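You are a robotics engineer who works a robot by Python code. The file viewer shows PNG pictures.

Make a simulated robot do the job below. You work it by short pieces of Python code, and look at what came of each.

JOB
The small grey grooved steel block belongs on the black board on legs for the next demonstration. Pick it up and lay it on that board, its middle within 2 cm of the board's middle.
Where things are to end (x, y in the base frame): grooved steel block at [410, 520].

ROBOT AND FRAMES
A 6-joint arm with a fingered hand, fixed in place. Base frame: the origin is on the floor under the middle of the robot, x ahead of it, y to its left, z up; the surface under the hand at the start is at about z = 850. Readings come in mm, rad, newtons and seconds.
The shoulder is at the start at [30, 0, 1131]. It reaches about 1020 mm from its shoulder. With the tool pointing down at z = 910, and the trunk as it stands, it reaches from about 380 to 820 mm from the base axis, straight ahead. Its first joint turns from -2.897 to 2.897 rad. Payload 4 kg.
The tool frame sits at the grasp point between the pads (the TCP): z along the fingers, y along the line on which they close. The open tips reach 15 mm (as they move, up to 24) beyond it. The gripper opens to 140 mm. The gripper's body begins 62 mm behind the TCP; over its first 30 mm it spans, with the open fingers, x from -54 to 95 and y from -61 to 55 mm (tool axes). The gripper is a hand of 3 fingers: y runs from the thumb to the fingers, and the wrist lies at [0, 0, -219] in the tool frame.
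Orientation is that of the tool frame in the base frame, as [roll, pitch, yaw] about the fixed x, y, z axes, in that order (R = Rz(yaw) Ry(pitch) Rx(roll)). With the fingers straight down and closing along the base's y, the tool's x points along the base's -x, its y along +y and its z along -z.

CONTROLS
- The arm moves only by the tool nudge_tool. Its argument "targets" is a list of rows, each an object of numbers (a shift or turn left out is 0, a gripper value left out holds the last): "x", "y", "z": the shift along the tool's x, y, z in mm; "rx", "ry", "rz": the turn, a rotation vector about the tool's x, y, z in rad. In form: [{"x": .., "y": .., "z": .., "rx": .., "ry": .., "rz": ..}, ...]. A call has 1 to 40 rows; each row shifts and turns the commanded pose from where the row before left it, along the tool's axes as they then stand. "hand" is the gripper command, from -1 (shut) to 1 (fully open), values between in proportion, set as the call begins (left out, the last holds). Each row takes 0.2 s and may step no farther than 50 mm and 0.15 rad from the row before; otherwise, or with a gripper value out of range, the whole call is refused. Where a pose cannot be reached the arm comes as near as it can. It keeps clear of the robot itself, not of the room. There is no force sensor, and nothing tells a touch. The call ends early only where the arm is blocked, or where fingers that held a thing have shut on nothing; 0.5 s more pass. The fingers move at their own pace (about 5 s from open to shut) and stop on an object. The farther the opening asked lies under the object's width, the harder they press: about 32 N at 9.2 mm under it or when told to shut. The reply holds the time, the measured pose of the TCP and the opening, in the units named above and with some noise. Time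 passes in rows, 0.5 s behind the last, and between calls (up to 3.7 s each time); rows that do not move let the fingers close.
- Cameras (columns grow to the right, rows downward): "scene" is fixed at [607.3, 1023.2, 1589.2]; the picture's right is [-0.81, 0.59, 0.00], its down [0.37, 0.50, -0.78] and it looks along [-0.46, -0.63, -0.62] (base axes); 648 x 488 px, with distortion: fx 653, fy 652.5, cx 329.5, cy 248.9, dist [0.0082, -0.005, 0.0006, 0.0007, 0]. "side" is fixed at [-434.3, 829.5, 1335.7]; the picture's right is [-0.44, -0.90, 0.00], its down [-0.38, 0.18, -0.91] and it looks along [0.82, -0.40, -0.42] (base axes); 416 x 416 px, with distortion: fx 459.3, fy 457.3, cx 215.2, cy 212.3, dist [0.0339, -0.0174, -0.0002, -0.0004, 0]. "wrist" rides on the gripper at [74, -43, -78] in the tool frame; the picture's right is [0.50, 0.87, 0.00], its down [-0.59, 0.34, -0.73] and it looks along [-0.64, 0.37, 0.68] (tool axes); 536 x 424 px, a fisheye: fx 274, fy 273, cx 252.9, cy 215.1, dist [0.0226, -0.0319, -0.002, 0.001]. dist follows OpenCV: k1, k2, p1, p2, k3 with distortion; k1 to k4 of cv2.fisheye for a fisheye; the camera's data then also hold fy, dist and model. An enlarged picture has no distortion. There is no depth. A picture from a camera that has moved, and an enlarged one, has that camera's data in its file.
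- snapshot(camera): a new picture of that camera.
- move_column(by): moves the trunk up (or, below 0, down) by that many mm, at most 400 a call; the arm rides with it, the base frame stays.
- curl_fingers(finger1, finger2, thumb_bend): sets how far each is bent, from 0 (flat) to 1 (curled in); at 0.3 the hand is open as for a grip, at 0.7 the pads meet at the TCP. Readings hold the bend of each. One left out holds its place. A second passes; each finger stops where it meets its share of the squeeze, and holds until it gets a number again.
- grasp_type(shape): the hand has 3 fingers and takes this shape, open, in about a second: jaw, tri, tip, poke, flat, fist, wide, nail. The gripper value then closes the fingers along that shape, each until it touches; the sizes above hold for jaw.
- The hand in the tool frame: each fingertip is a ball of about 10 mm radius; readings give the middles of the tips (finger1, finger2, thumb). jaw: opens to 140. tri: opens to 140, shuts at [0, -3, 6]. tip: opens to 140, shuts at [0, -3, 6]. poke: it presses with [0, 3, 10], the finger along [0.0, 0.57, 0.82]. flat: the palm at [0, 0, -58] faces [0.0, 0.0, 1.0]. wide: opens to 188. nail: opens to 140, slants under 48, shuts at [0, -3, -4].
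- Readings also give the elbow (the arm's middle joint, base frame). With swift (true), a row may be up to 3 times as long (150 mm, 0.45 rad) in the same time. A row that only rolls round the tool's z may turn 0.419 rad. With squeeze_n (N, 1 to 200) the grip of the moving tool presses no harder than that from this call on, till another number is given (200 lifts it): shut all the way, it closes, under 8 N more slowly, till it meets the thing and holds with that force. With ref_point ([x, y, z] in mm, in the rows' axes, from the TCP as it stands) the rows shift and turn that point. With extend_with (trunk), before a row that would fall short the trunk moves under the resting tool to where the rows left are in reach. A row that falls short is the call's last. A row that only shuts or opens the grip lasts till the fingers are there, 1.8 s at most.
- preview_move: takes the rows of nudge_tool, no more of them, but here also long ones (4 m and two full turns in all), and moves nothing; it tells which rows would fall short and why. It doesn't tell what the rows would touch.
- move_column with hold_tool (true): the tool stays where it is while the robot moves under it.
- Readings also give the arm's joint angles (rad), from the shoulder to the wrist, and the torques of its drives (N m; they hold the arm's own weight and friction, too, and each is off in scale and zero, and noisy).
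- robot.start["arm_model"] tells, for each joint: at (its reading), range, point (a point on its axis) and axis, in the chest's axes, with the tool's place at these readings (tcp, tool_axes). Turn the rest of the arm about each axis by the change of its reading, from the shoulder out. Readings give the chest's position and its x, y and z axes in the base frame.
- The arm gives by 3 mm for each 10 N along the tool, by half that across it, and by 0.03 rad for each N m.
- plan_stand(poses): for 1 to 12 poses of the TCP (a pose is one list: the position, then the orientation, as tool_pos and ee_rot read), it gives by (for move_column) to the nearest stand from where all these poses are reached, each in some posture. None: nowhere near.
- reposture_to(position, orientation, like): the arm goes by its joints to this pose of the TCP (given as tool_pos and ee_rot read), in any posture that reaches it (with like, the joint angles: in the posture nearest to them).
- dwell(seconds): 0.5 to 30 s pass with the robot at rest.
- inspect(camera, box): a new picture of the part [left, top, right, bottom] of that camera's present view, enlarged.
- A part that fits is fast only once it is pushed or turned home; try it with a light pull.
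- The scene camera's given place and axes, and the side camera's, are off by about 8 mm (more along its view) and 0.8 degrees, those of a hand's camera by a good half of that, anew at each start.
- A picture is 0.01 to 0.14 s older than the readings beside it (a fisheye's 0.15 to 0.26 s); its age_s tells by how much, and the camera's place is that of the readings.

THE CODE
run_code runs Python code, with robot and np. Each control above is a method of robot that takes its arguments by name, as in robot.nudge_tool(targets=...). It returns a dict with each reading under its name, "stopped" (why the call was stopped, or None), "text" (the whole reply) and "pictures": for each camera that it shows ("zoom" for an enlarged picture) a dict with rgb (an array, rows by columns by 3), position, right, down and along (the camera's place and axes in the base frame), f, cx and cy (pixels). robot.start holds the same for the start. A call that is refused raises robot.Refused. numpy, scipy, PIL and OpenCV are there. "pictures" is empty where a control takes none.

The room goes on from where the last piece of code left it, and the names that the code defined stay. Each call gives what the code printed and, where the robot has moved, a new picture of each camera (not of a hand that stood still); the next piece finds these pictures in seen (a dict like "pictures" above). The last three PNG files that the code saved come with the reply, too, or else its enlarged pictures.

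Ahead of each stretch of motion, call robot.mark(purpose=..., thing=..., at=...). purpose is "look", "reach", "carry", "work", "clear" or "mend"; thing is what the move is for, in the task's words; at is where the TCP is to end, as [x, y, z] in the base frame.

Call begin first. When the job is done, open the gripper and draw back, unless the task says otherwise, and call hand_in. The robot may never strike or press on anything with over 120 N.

Request:
begin()

```text
The code runs in /workdir/runs/start0.
clock: 0.0
tool_pos: [128.3, 312.6, 1236.0]
ee_rot: [-3.141, -0.001, -3.141]
grip_width: 139.9
shape: jaw
bend: [0.3, 0.3, 0.3]
fingertips: [[70.1, 39.1, 6.0], [-70.1, 40.0, 6.2], [0.5, -79.4, 6.4]]
joint angles: [-1.265, -0.3, 0.0, 1.641, 0.0, 1.571, -0.304]
joint torques: [0.8, -3.78, -0.64, -11.25, 0.08, -0.01, 0.03]
elbow: [0.4, -100.0, 1477.9]
trunk travel left (down, up): [-130.0, 460.0]
chest position: [-0.6, -0.2, 1131.1]
chest axes: [[1.0, -0.0002, 0.0], [0.0002, 1.0, -0.0001], [0.0, 0.0001, 1.0]]
at 0 s; pictures: scene, wrist, side
```

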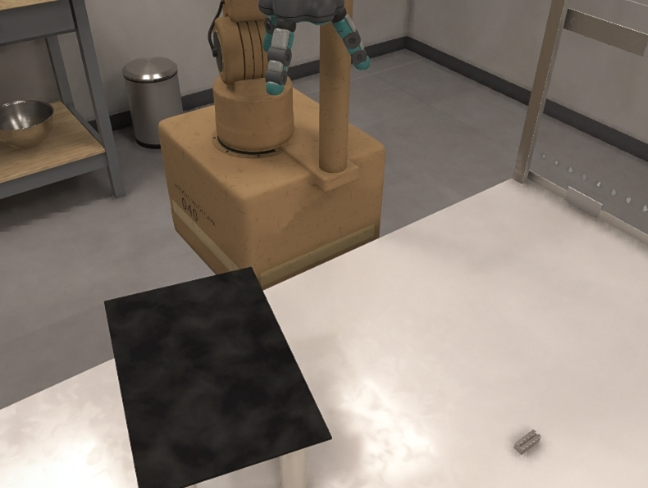

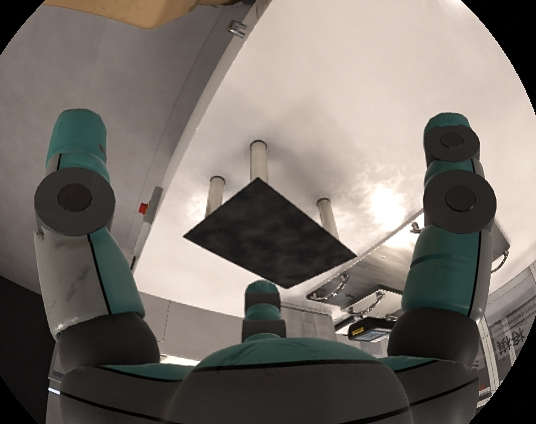

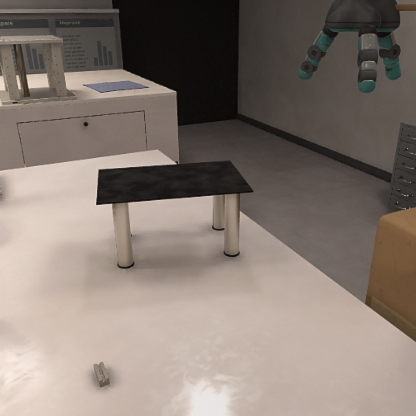

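```python
from PIL import Image
import cv2
print(robot.start.keys())
for k,p in robot.start['pictures'].items():
    print(k,{a:b for a,b in p.items() if a!='rgb'})
print(robot.start['arm_model'])
z1=robot.inspect(camera='scene',box=[487,402,567,482])
z2=robot.inspect(camera='side',box=[66,340,136,410])
for n,z in (('z1',z1),('z2',z2)):
    p=z['pictures']['zoom']; print({a:b for a,b in p.items() if a!='rgb'},p['rgb'].shape)
    Image.fromarray(p['rgb']).save(n+'.png')
```

```text
dict_keys(['stopped', 'text', 'clock', 'tool_pos', 'ee_rot', 'grip_width', 'shape', 'bend', 'fingertips', 'joint angles', 'joint torques', 'elbow', 'trunk travel left (down, up)', 'chest position', 'chest axes', 'pictures', 'arm_model'])
scene {'position': array([ 607.3, 1023.2, 1589.2]), 'right': array([-0.8068,  0.5908,  0.    ]), 'down': array([ 0.3668,  0.5008, -0.784 ]), 'along': array([-0.4632, -0.6325, -0.6208]), 'f': 653.0, 'cx': 329.5, 'cy': 248.9, 'fy': 652.5, 'dist': array([ 0.0082, -0.005 ,  0.0006,  0.0007,  0.    ]), 'model': 'radial', 'age_s': 0.101}
wrist {'position': array([  53.9,  269.6, 1315.1]), 'right': array([-4.982e-01,  8.670e-01, -3.000e-04]), 'down': array([0.5883, 0.3383, 0.7345]), 'along': array([ 0.637 ,  0.3657, -0.6786]), 'f': 274.0, 'cx': 252.9, 'cy': 215.1, 'fy': 273.0, 'dist': array([ 0.0226, -0.0319, -0.002 ,  0.001 ]), 'model': 'fisheye', 'age_s': 0.214}
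side {'position': array([-434.3,  829.5, 1335.7]), 'right': array([-0.4374, -0.8993,  0.    ]), 'down': array([-0.3774,  0.1835, -0.9077]), 'along': array([ 0.8163, -0.397 , -0.4196]), 'f': 459.3, 'cx': 215.2, 'cy': 212.3, 'fy': 457.3, 'dist': array([ 0.0339, -0.0174, -0.0002, -0.0004,  0.    ]), 'model': 'radial', 'age_s': 0.103}
{'at': [-1.26624, -0.30002, 0.0, 1.64009, 0.0, 1.5708, -0.30439], 'range': [[-2.86234, 2.86234], [-0.90757, 1.46608], [0.0, 0.0], [0.48869, 2.9147], [-2.86234, 2.86234], [-2.00713, 2.00713], [-3.00197, 3.00197]], 'point': [[30.0, -0.1, -165.4], [29.9, -0.1, 0.2], [20.3, -30.9, 104.6], [-2.3, -102.8, 348.0], [98.2, 217.0, 324.7], [128.2, 312.4, 324.7], [128.2, 312.4, 259.7]], 'axis': [[0.0, 0.0001, -1.0], [0.0, 0.0, 0.0], [0.0, 0.0, 0.0], [0.0, 0.0, 0.0], [0.2999, 0.954, 0.0001], [-0.954, 0.2999, -0.0001], [0.0001, 0.0001, -1.0]], 'slides': [False, False, False, False, False, False, False], 'tcp': [128.2, 312.4, 105.7], 'tool_axes': [[-1.0, 0.0002, -0.0001], [0.0002, 1.0, 0.0001], [0.0001, 0.0001, -1.0]]}
{'position': array([ 607.3, 1023.2, 1589.2]), 'right': array([-0.8068,  0.5908,  0.    ]), 'down': array([ 0.3668,  0.5008, -0.784 ]), 'along': array([-0.4632, -0.6325, -0.6208]), 'f': 3985.8, 'cx': -878.3, 'cy': -932.8, 'age_s': 0.101} (488, 648, 3)
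{'position': array([-434.3,  829.5, 1335.7]), 'right': array([-0.4374, -0.8993,  0.    ]), 'down': array([-0.3774,  0.1835, -0.9077]), 'along': array([ 0.8163, -0.397 , -0.4196]), 'f': 2739.4, 'cx': 884.9, 'cy': -760.7, 'age_s': 0.103} (416, 416, 3)
at 0 s; pictures: z1.png, z2.png
```

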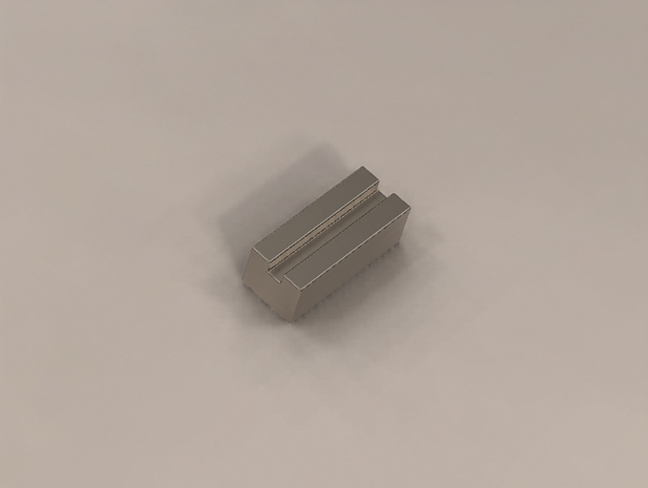

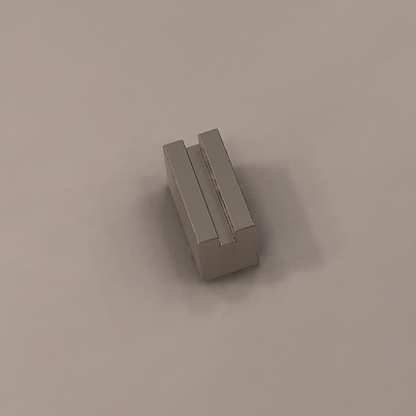

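```python
def ray(p,u,v):
    f=p['f'];fy=p.get('fy',f)
    K=np.array([[f,0,p['cx']],[0,fy,p['cy']],[0,0,1.]])
    pt=np.array([[[u,v]]],float)
    if 'dist' in p and p.get('model')=='fisheye':
        x,y=cv2.fisheye.undistortPoints(pt,K,np.array(p['dist'],float))[0,0]
    elif 'dist' in p:
        x,y=cv2.undistortPoints(pt,K,np.array(p['dist'],float))[0,0]
    else:
        x,y=(u-p['cx'])/f,(v-p['cy'])/fy
    d=x*np.array(p['right'])+y*np.array(p['down'])+np.array(p['along'])
    return np.array(p['position'],float),d/np.linalg.norm(d)
def onz(p,u,v,z):
    o,d=ray(p,u,v); return o+d*(z-o[2])/d[2]
def tri(*rs):
    A=np.zeros((3,3));b=np.zeros(3)
    for o,d in rs:
        M=np.eye(3)-np.outer(d,d);A+=M;b+=M@o
    x=np.linalg.solve(A,b)
    return x,[round(float(np.linalg.norm(np.cross(x-o,d))),1) for o,d in rs]
def proj(p,X):
    X=np.array(X,float)-p['position']
    c=np.array([X@p['right'],X@p['down'],X@p['along']])
    f=p['f'];fy=p.get('fy',f)
    K=np.array([[f,0,p['cx']],[0,fy,p['cy']],[0,0,1.]])
    if p.get('model')=='fisheye':
        return cv2.fisheye.projectPoints(c.reshape(1,1,3),np.zeros(3),np.zeros(3),K,np.array(p['dist'],float))[0][0,0]
    d=np.array(p['dist'],float) if 'dist' in p else None
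    return cv2.projectPoints(c.reshape(1,1,3),np.zeros(3),np.zeros(3),K,d)[0][0,0]
np.set_printoptions(precision=2,suppress=True)
a=z1['pictures']['zoom'];b=z2['pictures']['zoom']
# top corners
sc={'A':(253,246),'B':(300,290),'C':(411,206),'D':(362,166)}
sd={'A':(218,128),'B':(163,145),'C':(197,243),'D':(255,226)}
for k in sc:
    print(k,tri(ray(a,*sc[k]),ray(b,*sd[k])),onz(a,*sc[k],868),onz(b,*sd[k],868))
print('bottom', onz(a,242,281,850),onz(a,291,322,850),onz(a,400,241,850),onz(b,202,280,850),onz(b,259,262,850))
S=robot.start['pictures']
for s,d,w in [((105,301),(231,161),(183,236)),((252,267),(254,191),(259,177)),((331,438),(96,204),(358,257))]:
    print(tri(ray(S['scene'],*s),ray(S['side'],*d)),tri(ray(S['scene'],*s),ray(S['side'],*d),ray(S['wrist'],*w)))
print(tri(ray(S['side'],99,169),ray(S['wrist'],287,289)))
z3=robot.inspect(camera='scene',box=[60,250,380,488])
z4=robot.inspect(camera='side',box=[85,120,265,300])
z5=robot.inspect(camera='wrist',box=[160,120,380,300])
for n,z in (('z3',z3),('z4',z4),('z5',z5)):
    p=z['pictures']['zoom']; print({a:b for a,b in p.items() if a!='rgb'},p['rgb'].shape)
    Image.fromarray(p['rgb']).save(n+'.png')
```

```text
A (array([104.53, 750.04, 854.82]), [0.4, 0.4]) [113.58 755.33 868.  ] [ 89.91 751.86 868.  ]
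B (array([104.82, 763.43, 854.65]), [0.3, 0.3]) [113.97 768.48 868.  ] [ 89.99 764.94 868.  ]
C (array([ 69.  , 763.51, 855.03]), [0.4, 0.4]) [ 78.54 768.54 868.  ] [ 55.59 764.87 868.  ]
D (array([ 68.95, 749.99, 854.42]), [0.5, 0.5]) [ 78.95 755.55 868.  ] [ 54.95 751.74 868.  ]
bottom [110.   753.22 850.  ] [109.39 766.31 850.  ] [ 74.45 766.69 850.  ] [ 62.54 763.99 850.  ] [ 62.2  750.72 850.  ]
(array([473.03, 343.35, 997.99]), [5.6, 5.6]) (array([470.07, 349.06, 999.92]), [8.5, 4.7, 5.6])
(array([280.73, 395.37, 999.33]), [3.0, 3.0]) (array([ 276.71,  400.5 , 1001.19]), [7.5, 1.9, 6.5])
(array([356.71, 685.91, 996.31]), [2.4, 2.4]) (array([ 351.96,  690.7 , 1001.71]), [8.0, 4.5, 8.6])
(array([ 534.44,  641.85, 1002.63]), [3.0, 3.0])
{'position': array([ 607.3, 1023.2, 1589.2]), 'right': array([-0.81,  0.59,  0.  ]), 'down': array([ 0.37,  0.5 , -0.78]), 'along': array([-0.46, -0.63, -0.62]), 'f': 1322.9, 'cx': 545.6, 'cy': 0.6, 'age_s': 0.101} (488, 648, 3)
{'position': array([-434.3,  829.5, 1335.7]), 'right': array([-0.44, -0.9 ,  0.  ]), 'down': array([-0.38,  0.18, -0.91]), 'along': array([ 0.82, -0.4 , -0.42]), 'f': 1058.4, 'cx': 300.1, 'cy': 213.1, 'age_s': 0.103} (416, 416, 3)
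{'position': array([  53.9,  269.6, 1315.1]), 'right': array([-0.5 ,  0.87, -0.  ]), 'down': array([0.59, 0.34, 0.73]), 'along': array([ 0.64,  0.37, -0.68]), 'f': 603.3, 'cx': 221.3, 'cy': 281.5, 'age_s': 0.214} (536, 536, 3)
at 0 s; pictures: z3.png, z4.png, z5.png
```

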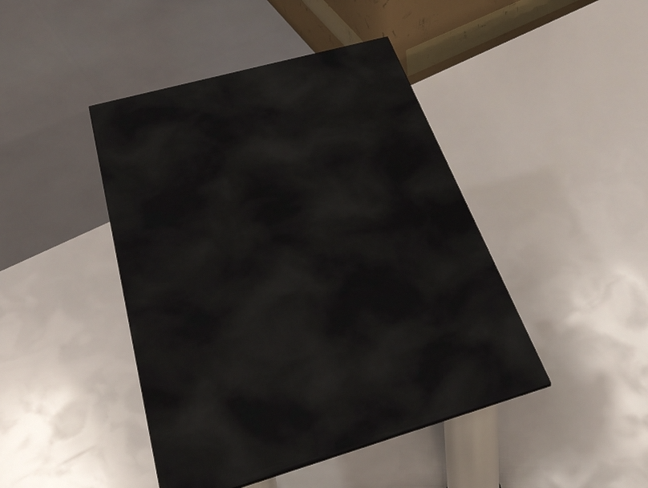

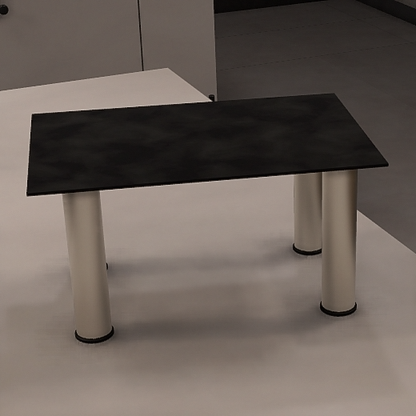

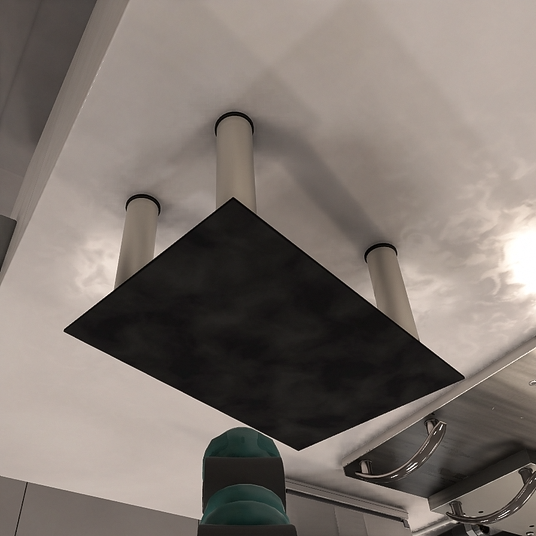

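```python
z6=robot.inspect(camera='scene',box=[245,0,385,105])
z7=robot.inspect(camera='side',box=[290,0,410,120])
z8=robot.inspect(camera='wrist',box=[380,80,520,220])
for n,z in (('z6',z6),('z7',z7),('z8',z8)):
    p=z['pictures']['zoom']; print({a:b for a,b in p.items() if a!='rgb'},p['rgb'].shape)
    Image.fromarray(p['rgb']).save(n+'.png')
from scipy.spatial.transform import Rotation as Rot
def RR(r): return Rot.from_euler('xyz',r['ee_rot']).as_matrix()
st=robot.start
for t in st['fingertips']:
    X=np.array(st['tool_pos'])+RR(st)@np.array(t)
    print(X,proj(z6['pictures']['zoom'],X),proj(z7['pictures']['zoom'],X),proj(z8['pictures']['zoom'],X),proj(S['wrist'],X))
print(proj(z8['pictures']['zoom'],[88,758,856]))
print(robot.plan_stand(poses=[[88,758,865,-3.1416,0,-3.1416],[88,758,1060,-3.1416,0,-3.1416],[410,520,1015,-3.1416,0,-3.1416],[410,520,1150,-3.1416,0,-3.1416]]))
print(robot.preview_move(targets=[{'x':40,'y':445,'z':270},{'z':105}])['text'])
```

```text
{'position': array([ 607.3, 1023.2, 1589.2]), 'right': array([-0.81,  0.59,  0.  ]), 'down': array([ 0.37,  0.5 , -0.78]), 'along': array([-0.46, -0.63, -0.62]), 'f': 3021.9, 'cx': 391.2, 'cy': 1152.6, 'age_s': 0.101} (488, 648, 3)
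{'position': array([-434.3,  829.5, 1335.7]), 'right': array([-0.44, -0.9 ,  0.  ]), 'down': array([-0.38,  0.18, -0.91]), 'along': array([ 0.82, -0.4 , -0.42]), 'f': 1598.6, 'cx': -258.3, 'cy': 736.5, 'age_s': 0.103} (416, 416, 3)
{'position': array([  53.9,  269.6, 1315.1]), 'right': array([-0.5 ,  0.87, -0.  ]), 'down': array([0.59, 0.34, 0.73]), 'along': array([ 0.64,  0.37, -0.68]), 'f': 399.9, 'cx': -199.5, 'cy': 448.9, 'age_s': 0.214} (536, 536, 3)
[  58.17  351.65 1230.05] [546.26 294.49] [280.36 290.02] [105.76 306.53] [427.28 134.06]
[ 198.37  352.64 1229.71] [151.96 415.94] [ 65.82 246.28] [-199.4   560.57] [252.97 289.55]
[ 127.84  233.2  1229.65] [135.67 226.46] [368.9  249.84] [-497.43  311.29] [ 81.38 136.17]
[118.15 330.21]
{'stopped': None, 'text': 'by: None', 'by': None, 'pictures': {}}
would fall short: row 1, 2 (row 1: the arm would meet the robot's body; short by 510.0 mm and 0.0 rad; another posture of the arm reaches the last pose; with extend_with the robot looks for a place from which the rows are in reach)
fingertips at the last pose, as now bent (base frame): [[18.0, 798.0, 855.0], [158.0, 798.0, 855.0], [88.0, 678.0, 855.0]]
at 0 s; pictures: scene, wrist, side, z6.png, z7.png, z8.png
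```

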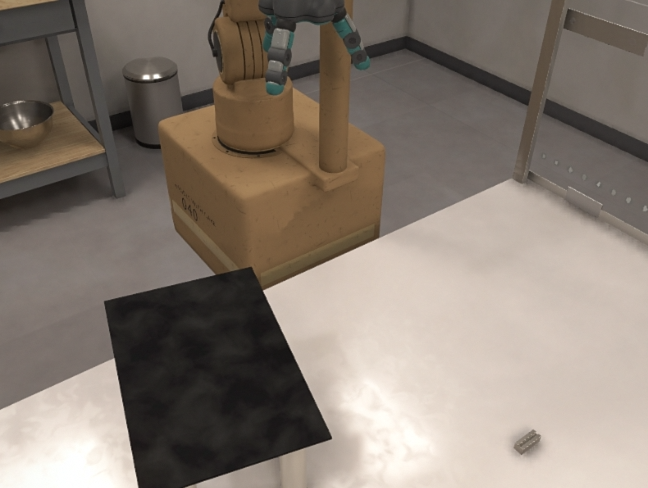

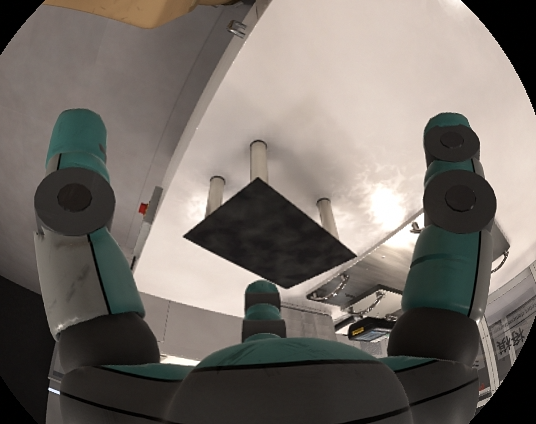

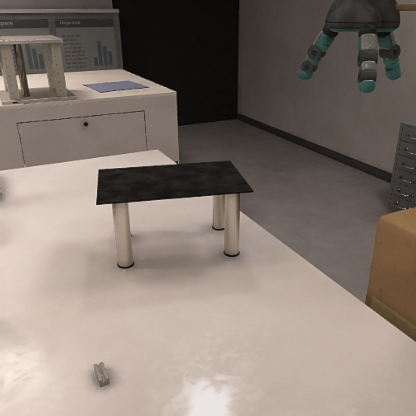

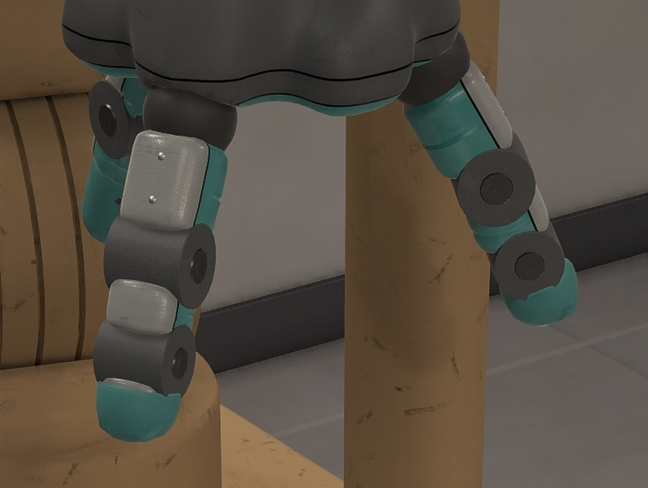

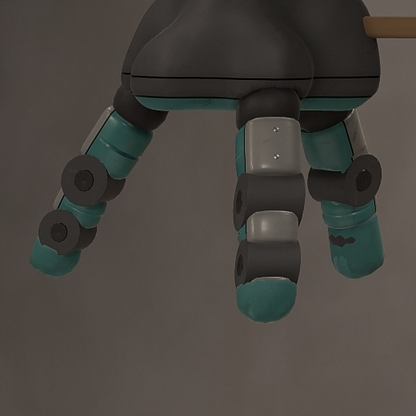

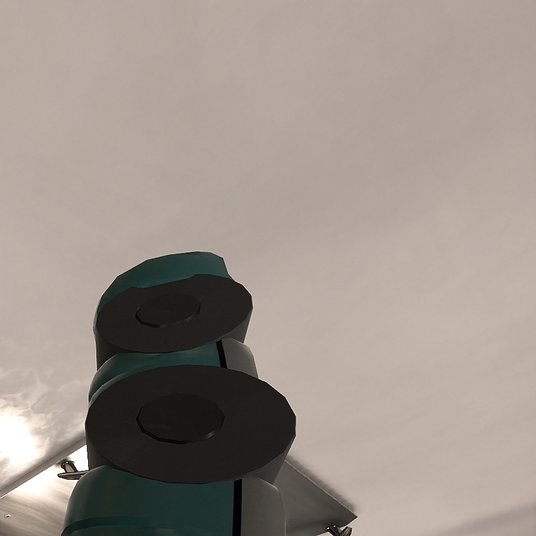

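```python
for P in ([88,758,865],[88,758,960],[88,758,1060],[410,520,1015],[410,520,1080],[410,520,1150],[250,640,1060]):
    print(P,robot.plan_stand(poses=[P+[-3.1416,0,-3.1416]])['text'])
for t in ([{'y':50}],[{'y':200}],[{'y':400}],[{'z':50}],[{'z':200}],[{'x':50}],[{'x':-50}],[{'x':-100}],[{'z':-50}],[{'x':-50,'y':150}],[{'x':-50,'y':150,'z':100}]):
    print(t,robot.preview_move(targets=t)['text'].split('\n')[0])
```

```text
[88, 758, 865] by: None
[88, 758, 960] by: None
[88, 758, 1060] by: None
[410, 520, 1015] by: 100.0
[410, 520, 1080] by: 100.0
[410, 520, 1150] by: 200.0
[250, 640, 1060] by: 100.0
[{'y': 50}] would fall short: row 1 (row 1: the arm would meet the robot's body; short by 47.0 mm and 0.0 rad; the last pose is in reach with the trunk moved by 50.0 mm; with extend_with the robot looks for a place from which the rows are in reach)
[{'y': 200}] would fall short: row 1 (row 1: the arm would meet the robot's body; short by 197.0 mm and 0.0 rad; the last pose is in reach with the trunk moved by 250.0 mm; with extend_with the robot looks for a place from which the rows are in reach)
[{'y': 400}] would fall short: row 1 (row 1: the arm would meet the robot's body; short by 397.0 mm and 0.0 rad; another posture of the arm reaches the last pose; with extend_with the robot looks for a place from which the rows are in reach)
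[{'z': 50}] every row is in reach
[{'z': 200}] every row is in reach
[{'x': 50}] would fall short: row 1 (row 1: the arm would meet the robot's body; short by 49.0 mm and 0.0 rad; the last pose is in reach with the trunk moved by 50.0 mm; with extend_with the robot looks for a place from which the rows are in reach)
[{'x': -50}] every row is in reach
[{'x': -100}] every row is in reach
[{'z': -50}] would fall short: row 1 (row 1: the arm would meet the robot's body; short by 37.0 mm and 0.0 rad; the last pose is in reach with the trunk moved by 50.0 mm; with extend_with the robot looks for a place from which the rows are in reach)
[{'x': -50, 'y': 150}] would fall short: row 1 (row 1: the arm would meet the robot's body; short by 141.0 mm and 0.0 rad; the last pose is in reach with the trunk moved by 50.0 mm; with extend_with the robot looks for a place from which the rows are in reach)
[{'x': -50, 'y': 150, 'z': 100}] every row is in reach
at 0 s; pictures: scene, wrist, side
```

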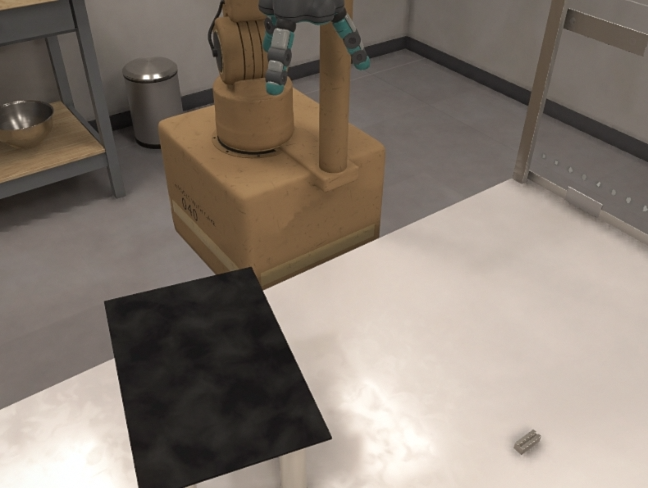

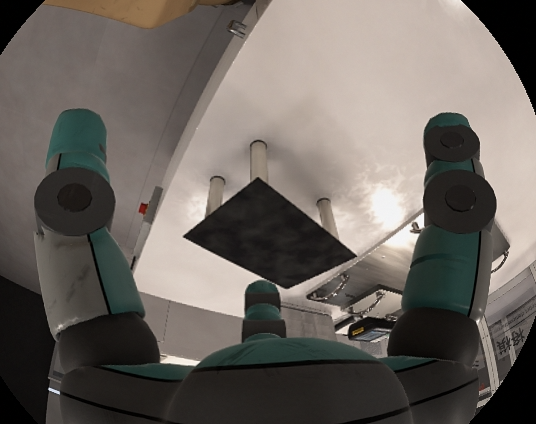

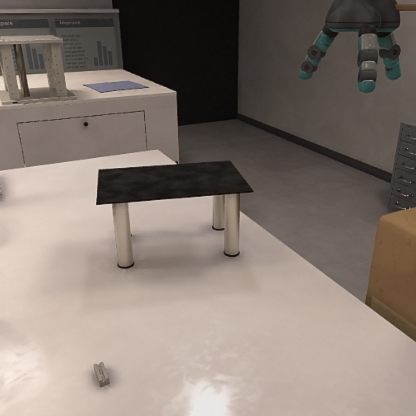

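```python
for z in (650,700,750,800,850):
    print(z,onz(S['scene'],254,133,z),onz(S['scene'],334,165,z))
z6=robot.inspect(camera='scene',box=[150,0,420,200])
z7=robot.inspect(camera='side',box=[346,0,416,70])
Image.fromarray(z6['pictures']['zoom']['rgb']).save('z6.png')
Image.fromarray(z7['pictures']['zoom']['rgb']).save('z7.png')
P0=np.array([128.2,312.4,1236.5]);R0=np.diag([-1.,1,-1])
def rows_from(p,R,wps):
    rows=[]
    for q,Q in wps:
        q=np.array(q,float); Q=R if Q is None else Q
        d=R.T@(q-p); rv=Rot.from_matrix(R.T@Q).as_rotvec()
        rows.append(dict(x=float(d[0]),y=float(d[1]),z=float(d[2]),rx=float(rv[0]),ry=float(rv[1]),rz=float(rv[2])))
        p,R=q,Q
    return rows
def pv(wps,p=None,R=None):
    return robot.preview_move(targets=rows_from(P0 if p is None else p,R0 if R is None else R,wps))['text'].split('\n')[0]
for z in (865,900,960,1050):
  for x in (250,200,150,120,88):
    print(z,x,pv([([178,462,1136],None),([260,740,1050],None),([260,758,z],None),([x,758,z],None)]))
```

```text
650 [-241.27 -517.3   650.  ] [-324.56 -228.21  650.  ]
700 [-196.1  -435.28  700.  ] [-274.95 -161.59  700.  ]
750 [-150.92 -353.27  750.  ] [-225.34  -94.97  750.  ]
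800 [-105.75 -271.26  800.  ] [-175.73  -28.35  800.  ]
850 [ -60.57 -189.25  850.  ] [-126.12   38.28  850.  ]
865 250 would fall short: row 2, 3, 4 (row 2: the arm would meet the robot's body; short by 231.0 mm and 0.0 rad; the last pose is in reach with the trunk moved by -50.0 mm; with extend_with the robot looks for a place from which the rows are in reach)
865 200 would fall short: row 2, 3, 4 (row 2: the arm would meet the robot's body; short by 231.0 mm and 0.0 rad; another posture of the arm reaches the last pose; with extend_with the robot looks for a place from which the rows are in reach)
865 150 would fall short: row 2, 3, 4 (row 2: the arm would meet the robot's body; short by 231.0 mm and 0.0 rad; another posture of the arm reaches the last pose; with extend_with the robot looks for a place from which the rows are in reach)
865 120 would fall short: row 2, 3, 4 (row 2: the arm would meet the robot's body; short by 231.0 mm and 0.0 rad; another posture of the arm reaches the last pose; with extend_with the robot looks for a place from which the rows are in reach)
865 88 would fall short: row 2, 3, 4 (row 2: the arm would meet the robot's body; short by 231.0 mm and 0.0 rad; another posture of the arm reaches the last pose; with extend_with the robot looks for a place from which the rows are in reach)
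900 250 would fall short: row 2, 3, 4 (row 2: the arm would meet the robot's body; short by 231.0 mm and 0.0 rad; another posture of the arm reaches the last pose; with extend_with the robot looks for a place from which the rows are in reach)
900 200 would fall short: row 2, 3, 4 (row 2: the arm would meet the robot's body; short by 231.0 mm and 0.0 rad; another posture of the arm reaches the last pose; with extend_with the robot looks for a place from which the rows are in reach)
900 150 would fall short: row 2, 3, 4 (row 2: the arm would meet the robot's body; short by 231.0 mm and 0.0 rad; another posture of the arm reaches the last pose; with extend_with the robot looks for a place from which the rows are in reach)
900 120 would fall short: row 2, 3, 4 (row 2: the arm would meet the robot's body; short by 231.0 mm and 0.0 rad; another posture of the arm reaches the last pose; with extend_with the robot looks for a place from which the rows are in reach)
900 88 would fall short: row 2, 3, 4 (row 2: the arm would meet the robot's body; short by 231.0 mm and 0.0 rad; another posture of the arm reaches the last pose; with extend_with the robot looks for a place from which the rows are in reach)
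960 250 would fall short: row 2, 3, 4 (row 2: the arm would meet the robot's body; short by 231.0 mm and 0.0 rad; another posture of the arm reaches the last pose; with extend_with the robot looks for a place from which the rows are in reach)
960 200 would fall short: row 2, 3, 4 (row 2: the arm would meet the robot's body; short by 231.0 mm and 0.0 rad; another posture of the arm reaches the last pose; with extend_with the robot looks for a place from which the rows are in reach)
960 150 would fall short: row 2, 3, 4 (row 2: the arm would meet the robot's body; short by 231.0 mm and 0.0 rad; another posture of the arm reaches the last pose; with extend_with the robot looks for a place from which the rows are in reach)
960 120 would fall short: row 2, 3, 4 (row 2: the arm would meet the robot's body; short by 231.0 mm and 0.0 rad; another posture of the arm reaches the last pose; with extend_with the robot looks for a place from which the rows are in reach)
960 88 would fall short: row 2, 3, 4 (row 2: the arm would meet the robot's body; short by 231.0 mm and 0.0 rad; another posture of the arm reaches the last pose; with extend_with the robot looks for a place from which the rows are in reach)
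1050 250 would fall short: row 2, 3, 4 (row 2: the arm would meet the robot's body; short by 231.0 mm and 0.0 rad; the last pose is in reach with the trunk moved by 50.0 mm; with extend_with the robot looks for a place from which the rows are in reach)
1050 200 would fall short: row 2, 3, 4 (row 2: the arm would meet the robot's body; short by 231.0 mm and 0.0 rad; another posture of the arm reaches the last pose; with extend_with the robot looks for a place from which the rows are in reach)
1050 150 would fall short: row 2, 3, 4 (row 2: the arm would meet the robot's body; short by 231.0 mm and 0.0 rad; another posture of the arm reaches the last pose; with extend_with the robot looks for a place from which the rows are in reach)
1050 120 would fall short: row 2, 3, 4 (row 2: the arm would meet the robot's body; short by 231.0 mm and 0.0 rad; another posture of the arm reaches the last pose; with extend_with the robot looks for a place from which the rows are in reach)
1050 88 would fall short: row 2, 3, 4 (row 2: the arm would meet the robot's body; short by 231.0 mm and 0.0 rad; another posture of the arm reaches the last pose; with extend_with the robot looks for a place from which the rows are in reach)
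at 0 s; pictures: scene, wrist, side, z6.png, z7.png
```

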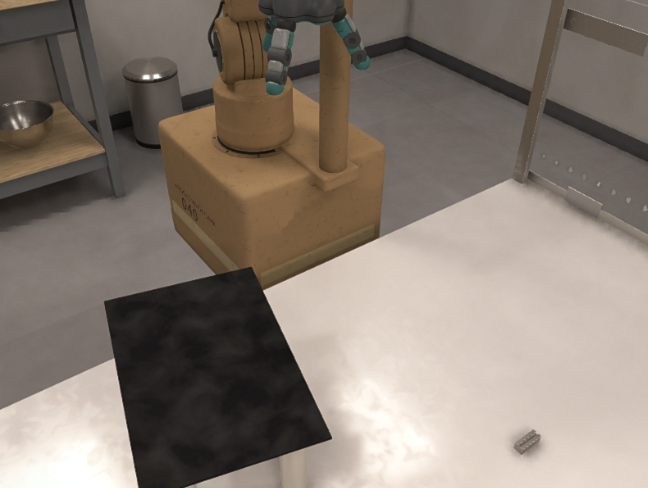

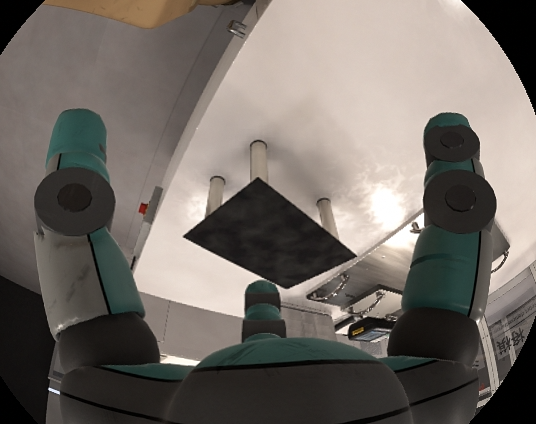

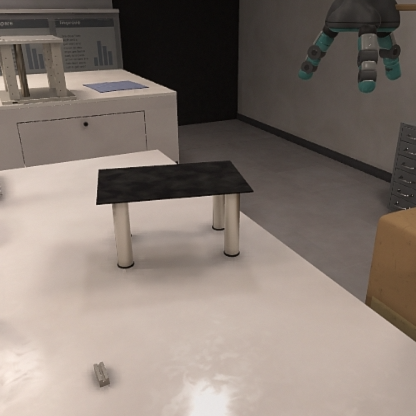

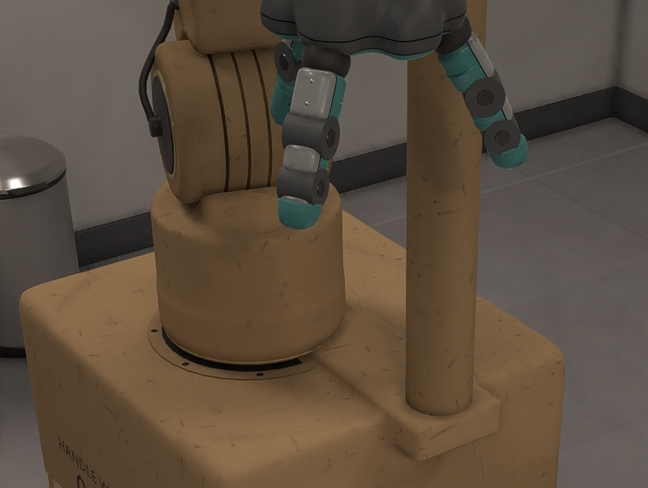

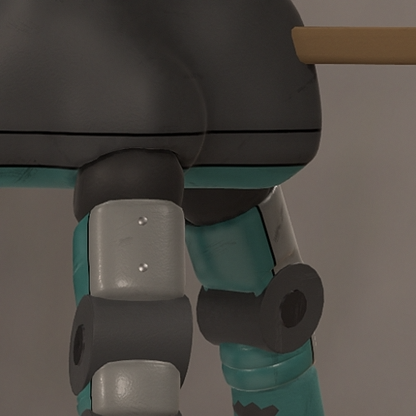

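```python
import re,time
def pol(r,h,z): return [30+r*np.cos(np.radians(h)),r*np.sin(np.radians(h)),z]
def short(t):
    m=re.search(r'\(row (\d+): (.*?); short by ([\d.]+) mm and ([\d.]+) rad',t)
    return None if not m else (int(m[1]),m[2],float(m[3]),float(m[4]))
t0=time.time()
for z in (1000,930,865,800,700,600):
  out=[]
  for r in (550,600,650,700,740,770):
    A=np.array(pol(r,68,z));B=np.array(pol(r,88,z))
    t=pv([(pol(450,62,1100),None),(A,None),(B,None)])
    s=short(t)
    if s is None: out.append('ok')
    elif s[0]==3:
        q=B+(A-B)/np.linalg.norm(A-B)*s[2]
        out.append('%.1f'%np.degrees(np.arctan2(q[1],q[0]-30)))
    else: out.append(str(s))
  print(z,out,round(time.time()-t0))
```

```text
1000 ['(2, "the arm would meet the robot\'s body", 67.0, 0.0)', '(2, "the arm would meet the robot\'s body", 110.0, 0.0)', '(2, "the arm would meet the robot\'s body", 153.0, 0.0)', '(2, "the arm would meet the robot\'s body", 198.0, 0.0)', '(2, "the arm would meet the robot\'s body", 234.0, 0.0)', '(2, "the arm would meet the robot\'s body", 263.0, 0.0)'] 3
930 ['(2, "the arm would meet the robot\'s body", 119.0, 0.0)', '(2, "the arm would meet the robot\'s body", 154.0, 0.0)', '(2, "the arm would meet the robot\'s body", 193.0, 0.0)', '(2, "the arm would meet the robot\'s body", 232.0, 0.0)', '(2, "the arm would meet the robot\'s body", 267.0, 0.0)', '(2, "the arm would meet the robot\'s body", 293.0, 0.0)'] 6
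865 ['(2, "the arm would meet the robot\'s body", 174.0, 0.0)', '(2, "the arm would meet the robot\'s body", 204.0, 0.0)', '(2, "the arm would meet the robot\'s body", 237.0, 0.0)', '(2, "the arm would meet the robot\'s body", 273.0, 0.0)', '(2, "the arm would meet the robot\'s body", 304.0, 0.0)', '(2, "the arm would meet the robot\'s body", 328.0, 0.0)'] 9
800 ['(2, "the arm would meet the robot\'s body", 231.0, 0.0)', '(2, "the arm would meet the robot\'s body", 258.0, 0.0)', '(2, "the arm would meet the robot\'s body", 286.0, 0.0)', '(2, "the arm would meet the robot\'s body", 319.0, 0.0)', '(2, "the arm would meet the robot\'s body", 347.0, 0.0)', '(2, "the arm would meet the robot\'s body", 369.0, 0.0)'] 13
700 ['(2, "the arm would meet the robot\'s body", 324.0, 0.0)', '(2, "the arm would meet the robot\'s body", 345.0, 0.0)', '(2, "the arm would meet the robot\'s body", 369.0, 0.0)', '(2, "the arm would meet the robot\'s body", 397.0, 0.0)', '(2, "the arm would meet the robot\'s body", 421.0, 0.0)', '(2, "the arm would meet the robot\'s body", 440.0, 0.0)'] 17
600 ['(2, "the arm would meet the robot\'s body", 419.0, 0.0)', '(2, "the arm would meet the robot\'s body", 437.0, 0.0)', '(2, "the arm would meet the robot\'s body", 458.0, 0.0)', '(2, "the arm would meet the robot\'s body", 482.0, 0.0)', '(2, "the arm would meet the robot\'s body", 502.0, 0.0)', '(2, "the arm would meet the robot\'s body", 519.0, 0.0)'] 21
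at 0 s; pictures: scene, wrist, side
```

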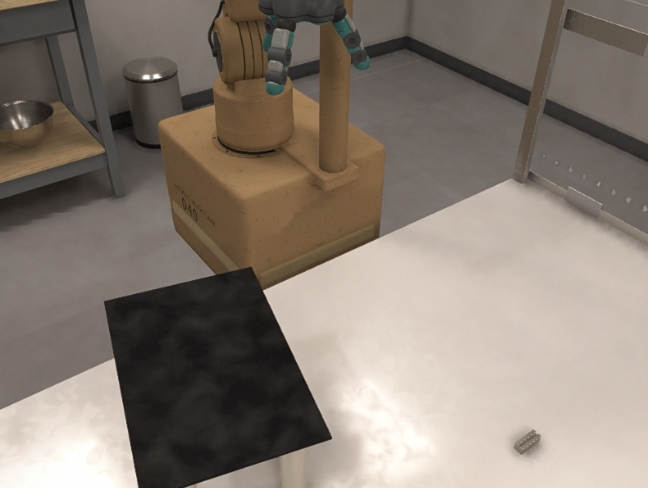

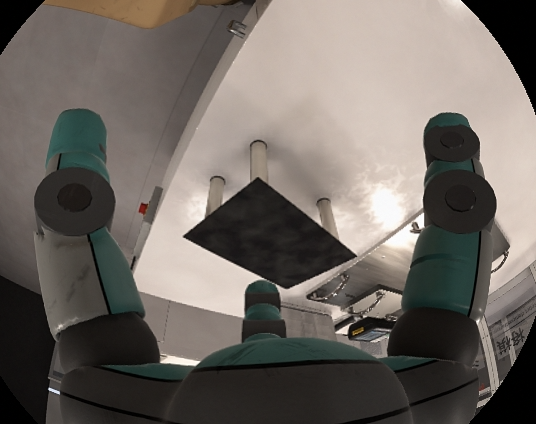

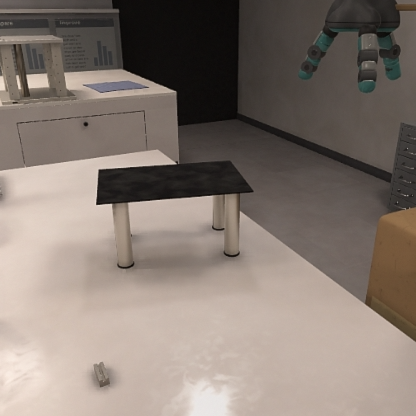

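```python
def sweep(r,z,h0=30,h1=95):
    hs=np.linspace(h0,h1,8)
    W=[pol(400,h0,1100)]+[pol(r,h,z) for h in hs]
    s=short(pv([(w,None) for w in W]))
    if s is None: return 'ok'
    if s[0]>=3:
        A=np.array(W[s[0]-2]);B=np.array(W[s[0]-1])
        q=B+(A-B)/np.linalg.norm(A-B)*s[2]
        return '%.1f%s'%(np.degrees(np.arctan2(q[1],q[0]-30)),'' if 'body' in s[1] else s[1])
    return str(s)
for z in (1100,1030,930,865,800,700,600):
  print(z,[sweep(r,z) for r in (450,550,600,650,700,740,770)])
```

```text
1100 ['84.4', '62.2', '80.5', '80.7', '86.5', '86.4', '86.4']
1030 ['77.0', '80.5', '80.7', '81.9', '86.4', '86.4', '86.4']
930 ['80.5', '80.8', '84.6', '86.4', '86.4', '86.4', '86.3']
865 ['81.1', '86.2', '86.6', '86.4', '86.4', '86.3', '86.3']
800 ["(2, 'joint 3 at its end (1 is at the shoulder)', 28.0, 0.0)", '86.5', '86.5', '86.3', '86.3', '86.2', "(2, 'joint 2 at its end (1 is at the shoulder)', 7.0, 0.0)"]
700 ["(2, 'joint 3 at its end (1 is at the shoulder)', 143.0, 0.0)", '86.4', '86.5', '86.2', "(2, 'joint 2 at its end (1 is at the shoulder)', 9.0, 0.0)", "(2, 'joint 2 at its end (1 is at the shoulder)', 38.0, 0.0)", "(2, 'joint 2 at its end (1 is at the shoulder)', 61.0, 0.0)"]
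600 ["(2, 'joint 3 at its end (1 is at the shoulder)', 250.0, 0.0)", "(2, 'joint 2, 3 at its end (1 is at the shoulder)', 24.0, 0.0)", "(2, 'joint 2 at its end (1 is at the shoulder)', 40.0, 0.0)", "(2, 'joint 2 at its end (1 is at the shoulder)', 61.0, 0.0)", "(2, 'joint 2 at its end (1 is at the shoulder)', 87.0, 0.0)", "(2, 'joint 2 at its end (1 is at the shoulder)', 111.0, 0.0)", "(2, 'joint 2 at its end (1 is at the shoulder)', 131.0, 0.0)"]
at 0 s; pictures: scene, wrist, side
```

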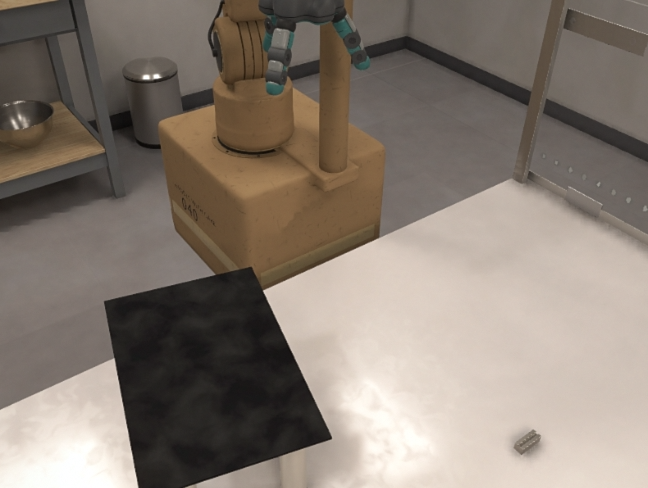

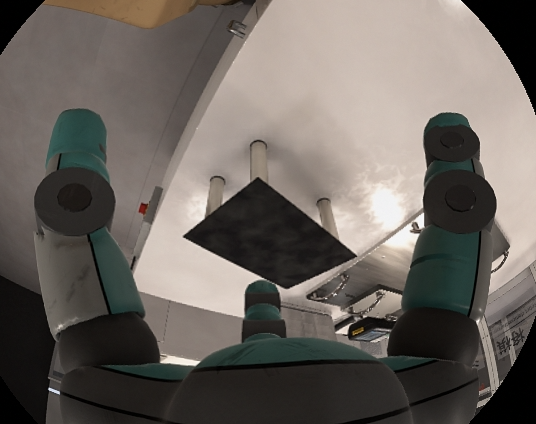

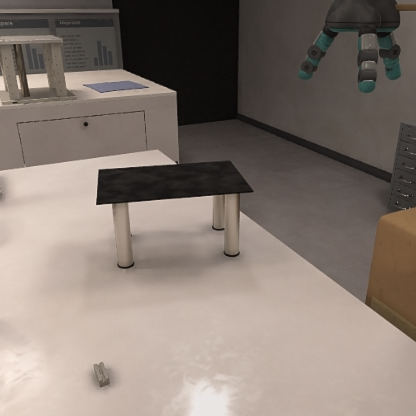

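```python
from scipy.interpolate import CubicSpline
def J2(p):
    r=np.hypot(p[0]-30,p[1]);h=p[2]+219-1131;D=np.hypot(r,h)
    return 90-np.degrees(np.arccos((364**2+D*D-436**2)/(2*364*D))+np.arctan2(h,r))
def smooth(W,vmax=45,ramp=3):
    W=np.array(W,float);s=np.r_[0,np.cumsum(np.linalg.norm(np.diff(W,axis=0),axis=1))]
    c=CubicSpline(s,W,bc_type='natural');Q=c(np.linspace(0,s[-1],1000))
    L=np.r_[0,np.cumsum(np.linalg.norm(np.diff(Q,axis=0),axis=1))]
    n=2
    while True:
        w=np.array([min(1,(i+1)/(ramp+1),(n-i)/(ramp+1)) for i in range(n)]);w=w/w.sum()*L[-1]
        if w.max()<=vmax:break
        n+=1
    return np.array([np.interp(np.cumsum(w),L,Q[:,k]) for k in range(3)]).T
path=smooth([P0,pol(440,62,1170),pol(565,59,1115),pol(670,69,1065),pol(742,81.5,1005),[92,758,935]])
for p in path: print(p,round(J2(p),1),round(np.degrees(np.arctan2(p[1],p[0]-30)),1))
print(pv([(p,None) for p in path]))
for x in (95,88,82,78,70):
    print(x,pv([(p,None) for p in path]+[([x,758,885],None),([x,758,852],None)]))
```

```text
[ 135.96  317.68 1231.47] -16.0 71.6
[ 151.48  328.26 1221.44] -13.3 69.7
[ 174.78  344.28 1206.61] -9.1 67.2
[ 205.93  366.18 1187.54] -3.3 64.3
[ 237.17  388.94 1169.67] 2.8 62.0
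[ 268.06  413.07 1153.04] 9.0 60.0
[ 296.31  440.4  1136.74] 15.5 58.8
[ 317.33  473.25 1120.04] 22.1 58.7
[ 323.39  511.68 1103.52] 28.4 60.2
[ 314.72  550.6  1088.98] 33.8 62.7
[ 296.99  587.24 1076.67] 38.4 65.6
[ 273.55  621.2  1066.26] 42.6 68.6
[ 246.    652.37 1057.28] 46.5 71.7
[ 215.54  680.59 1047.91] 50.3 74.8
[ 183.48  705.57 1035.31] 54.2 77.7
[ 151.97  726.53 1016.  ] 58.3 80.5
[124.72 742.09 987.43] 62.3 82.7
[107.65 750.65 961.85] 65.3 84.1
[ 97.15 755.61 944.01] 67.4 84.9
[ 92. 758. 935.] 68.5 85.3
every row is in reach
95 every row is in reach
88 every row is in reach
82 every row is in reach
78 every row is in reach
70 would fall short: row 21, 22 (row 21: the arm would meet the robot's body; short by 21.0 mm and 0.0 rad; no clear posture reaches the last pose from here; it does with the tool turned by [0.192, 0.192, 0.0] rad about the base axes; with extend_with the robot looks for a place from which the rows are in reach)
at 0 s; pictures: scene, wrist, side
```

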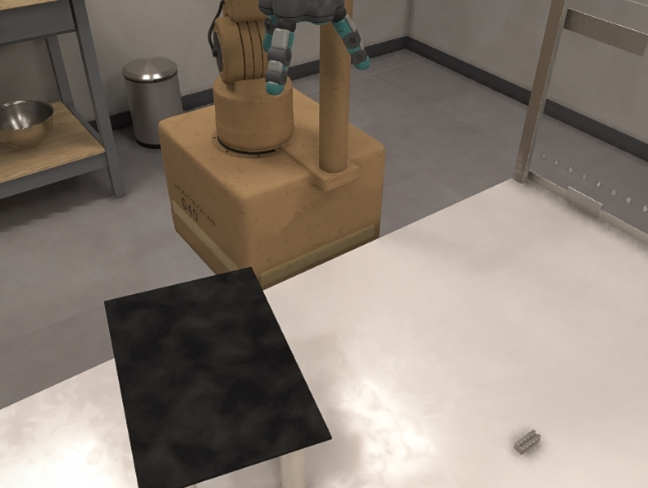

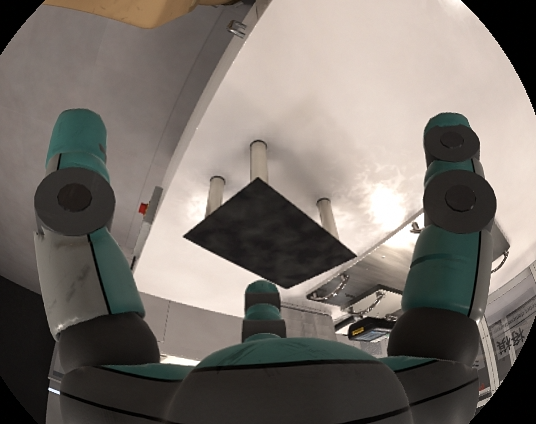

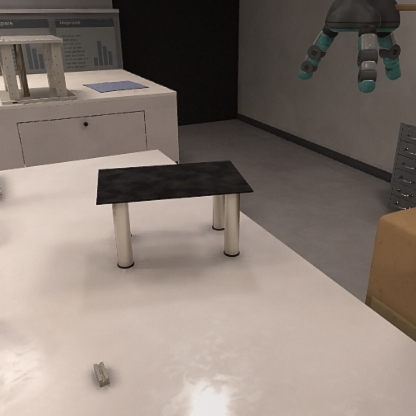

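```python
c=onz(z8['pictures']['zoom'],355,515,850);print('neighbour corner',c,onz(z8['pictures']['zoom'],85,435,850),'frame',onz(S['scene'],640,240,850))
assert c[1]>900
robot.mark(purpose='reach',thing='grooved steel block',at=[92,758,935])
r=robot.grasp_type(shape='nail');print(r['text'])
r=robot.nudge_tool(targets=rows_from(P0,R0,[(p,None) for p in path]),hand=-0.46);print(r['text'])
cmd=path[-1].copy()
```

```text
neighbour corner [  90.13 1624.    850.  ] [226.98 910.62 850.  ] frame [-423.77  587.96  850.  ]
clock: 0.9
tool_pos: [128.2, 312.6, 1236.0]
ee_rot: [-3.141, -0.001, -3.141]
grip_width: 139.9
shape: nail
bend: [0.3, 0.3, 0.3]
fingertips: [[70.1, 39.1, 6.0], [-70.1, 40.0, 6.2], [0.5, -79.4, 6.4]]
joint angles: [-1.265, -0.3, 0.0, 1.641, 0.0, 1.571, -0.304]
joint torques: [0.7, -4.29, -0.73, -11.02, 0.11, -0.01, -0.02]
elbow: [0.4, -100.0, 1477.9]
trunk travel left (down, up): [-130.0, 460.0]
chest position: [-0.6, -0.2, 1131.1]
chest axes: [[1.0, 0.0, 0.0], [0.0, 1.0, -0.0001], [0.0, 0.0001, 1.0]]
clock: 5.5
tool_pos: [93.0, 757.3, 934.5]
ee_rot: [-3.141, -0.001, -3.141]
grip_width: 37.5
shape: nail
bend: [0.7, 0.7, 0.53]
fingertips: [[24.7, 14.6, -4.0], [-25.8, 14.7, -3.3], [0.3, -28.9, -4.4]]
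joint angles: [-1.487, 1.211, 0.0, 1.888, 0.0, 1.571, -0.082]
joint torques: [1.04, -28.3, -0.82, -11.26, 0.21, 0.03, 0.0]
elbow: [57.9, 338.8, 1261.3]
joints allow a turn about the tool's z of: [2.967, -2.793]
trunk travel left (down, up): [-130.0, 460.0]
chest position: [-0.6, 0.1, 1131.1]
chest axes: [[1.0, 0.0, 0.0], [0.0, 1.0, -0.0004], [0.0, 0.0004, 1.0]]
at 5 s; pictures: scene, wrist, side
```

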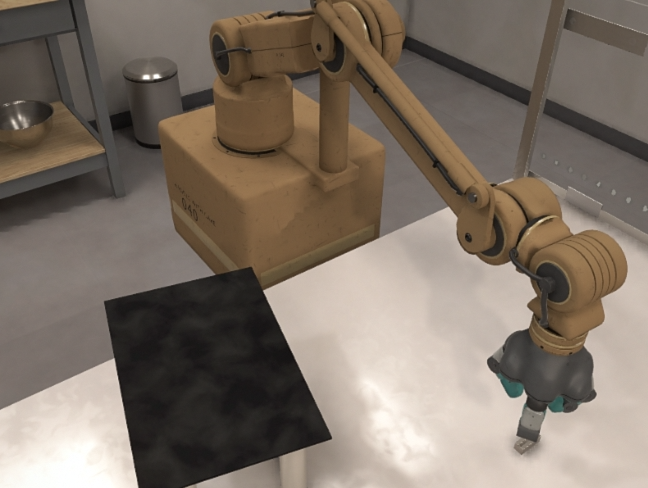

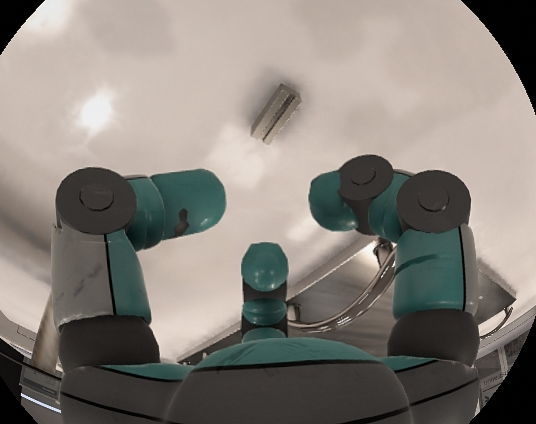

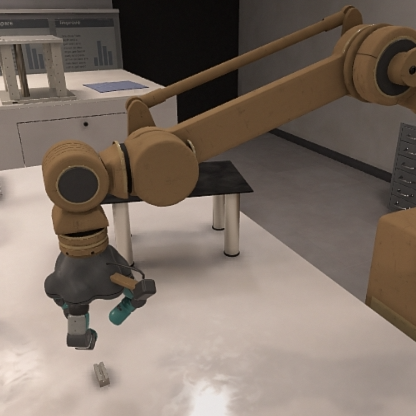

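```python
r1=r;seen1=seen
def zoom(cam,box,name):
    z=robot.inspect(camera=cam,box=box);p=z['pictures']['zoom']
    Image.fromarray(p['rgb']).save(name+'.png');print(name,{a:b for a,b in p.items() if a!='rgb'});return p
w1=zoom('wrist',[230,68,320,158],'w1')
w2=zoom('wrist',[165,130,365,330],'w2')
s1=zoom('side',[50,295,150,395],'s1')
for t in r['fingertips']:
    X=np.array(r['tool_pos'])+RR(r)@np.array(t)
    print(X,proj(w2,X),proj(s1,X),proj(seen['wrist'],X))
```

```text
w1 {'position': array([  16.8,  714.3, 1013.7]), 'right': array([-0.5 ,  0.87, -0.  ]), 'down': array([0.59, 0.34, 0.73]), 'along': array([ 0.64,  0.37, -0.68]), 'f': 1352.3, 'cx': 143.2, 'cy': 823.2, 'age_s': 0.222}
w2 {'position': array([  16.8,  714.3, 1013.7]), 'right': array([-0.5 ,  0.87, -0.  ]), 'down': array([0.59, 0.34, 0.73]), 'along': array([ 0.64,  0.37, -0.68]), 'f': 657.5, 'cx': 232.1, 'cy': 223.9, 'age_s': 0.222}
s1 {'position': array([-434.3,  829.5, 1335.7]), 'right': array([-0.44, -0.9 ,  0.  ]), 'down': array([-0.38,  0.18, -0.91]), 'along': array([ 0.82, -0.4 , -0.42]), 'f': 1913.0, 'cx': 685.1, 'cy': -344.3, 'age_s': 0.111}
[ 68.3  771.89 938.52] [384.17 190.01] [149.2  166.87] [315.19 201.27]
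[118.79 772.02 937.77] [227.96 337.31] [117.63  79.06] [251.19 261.76]
[ 92.72 728.4  938.92] [ 70.57 188.81] [265.75  84.39] [186.87 200.81]
at 5 s; pictures: w1.png, w2.png, s1.png
```

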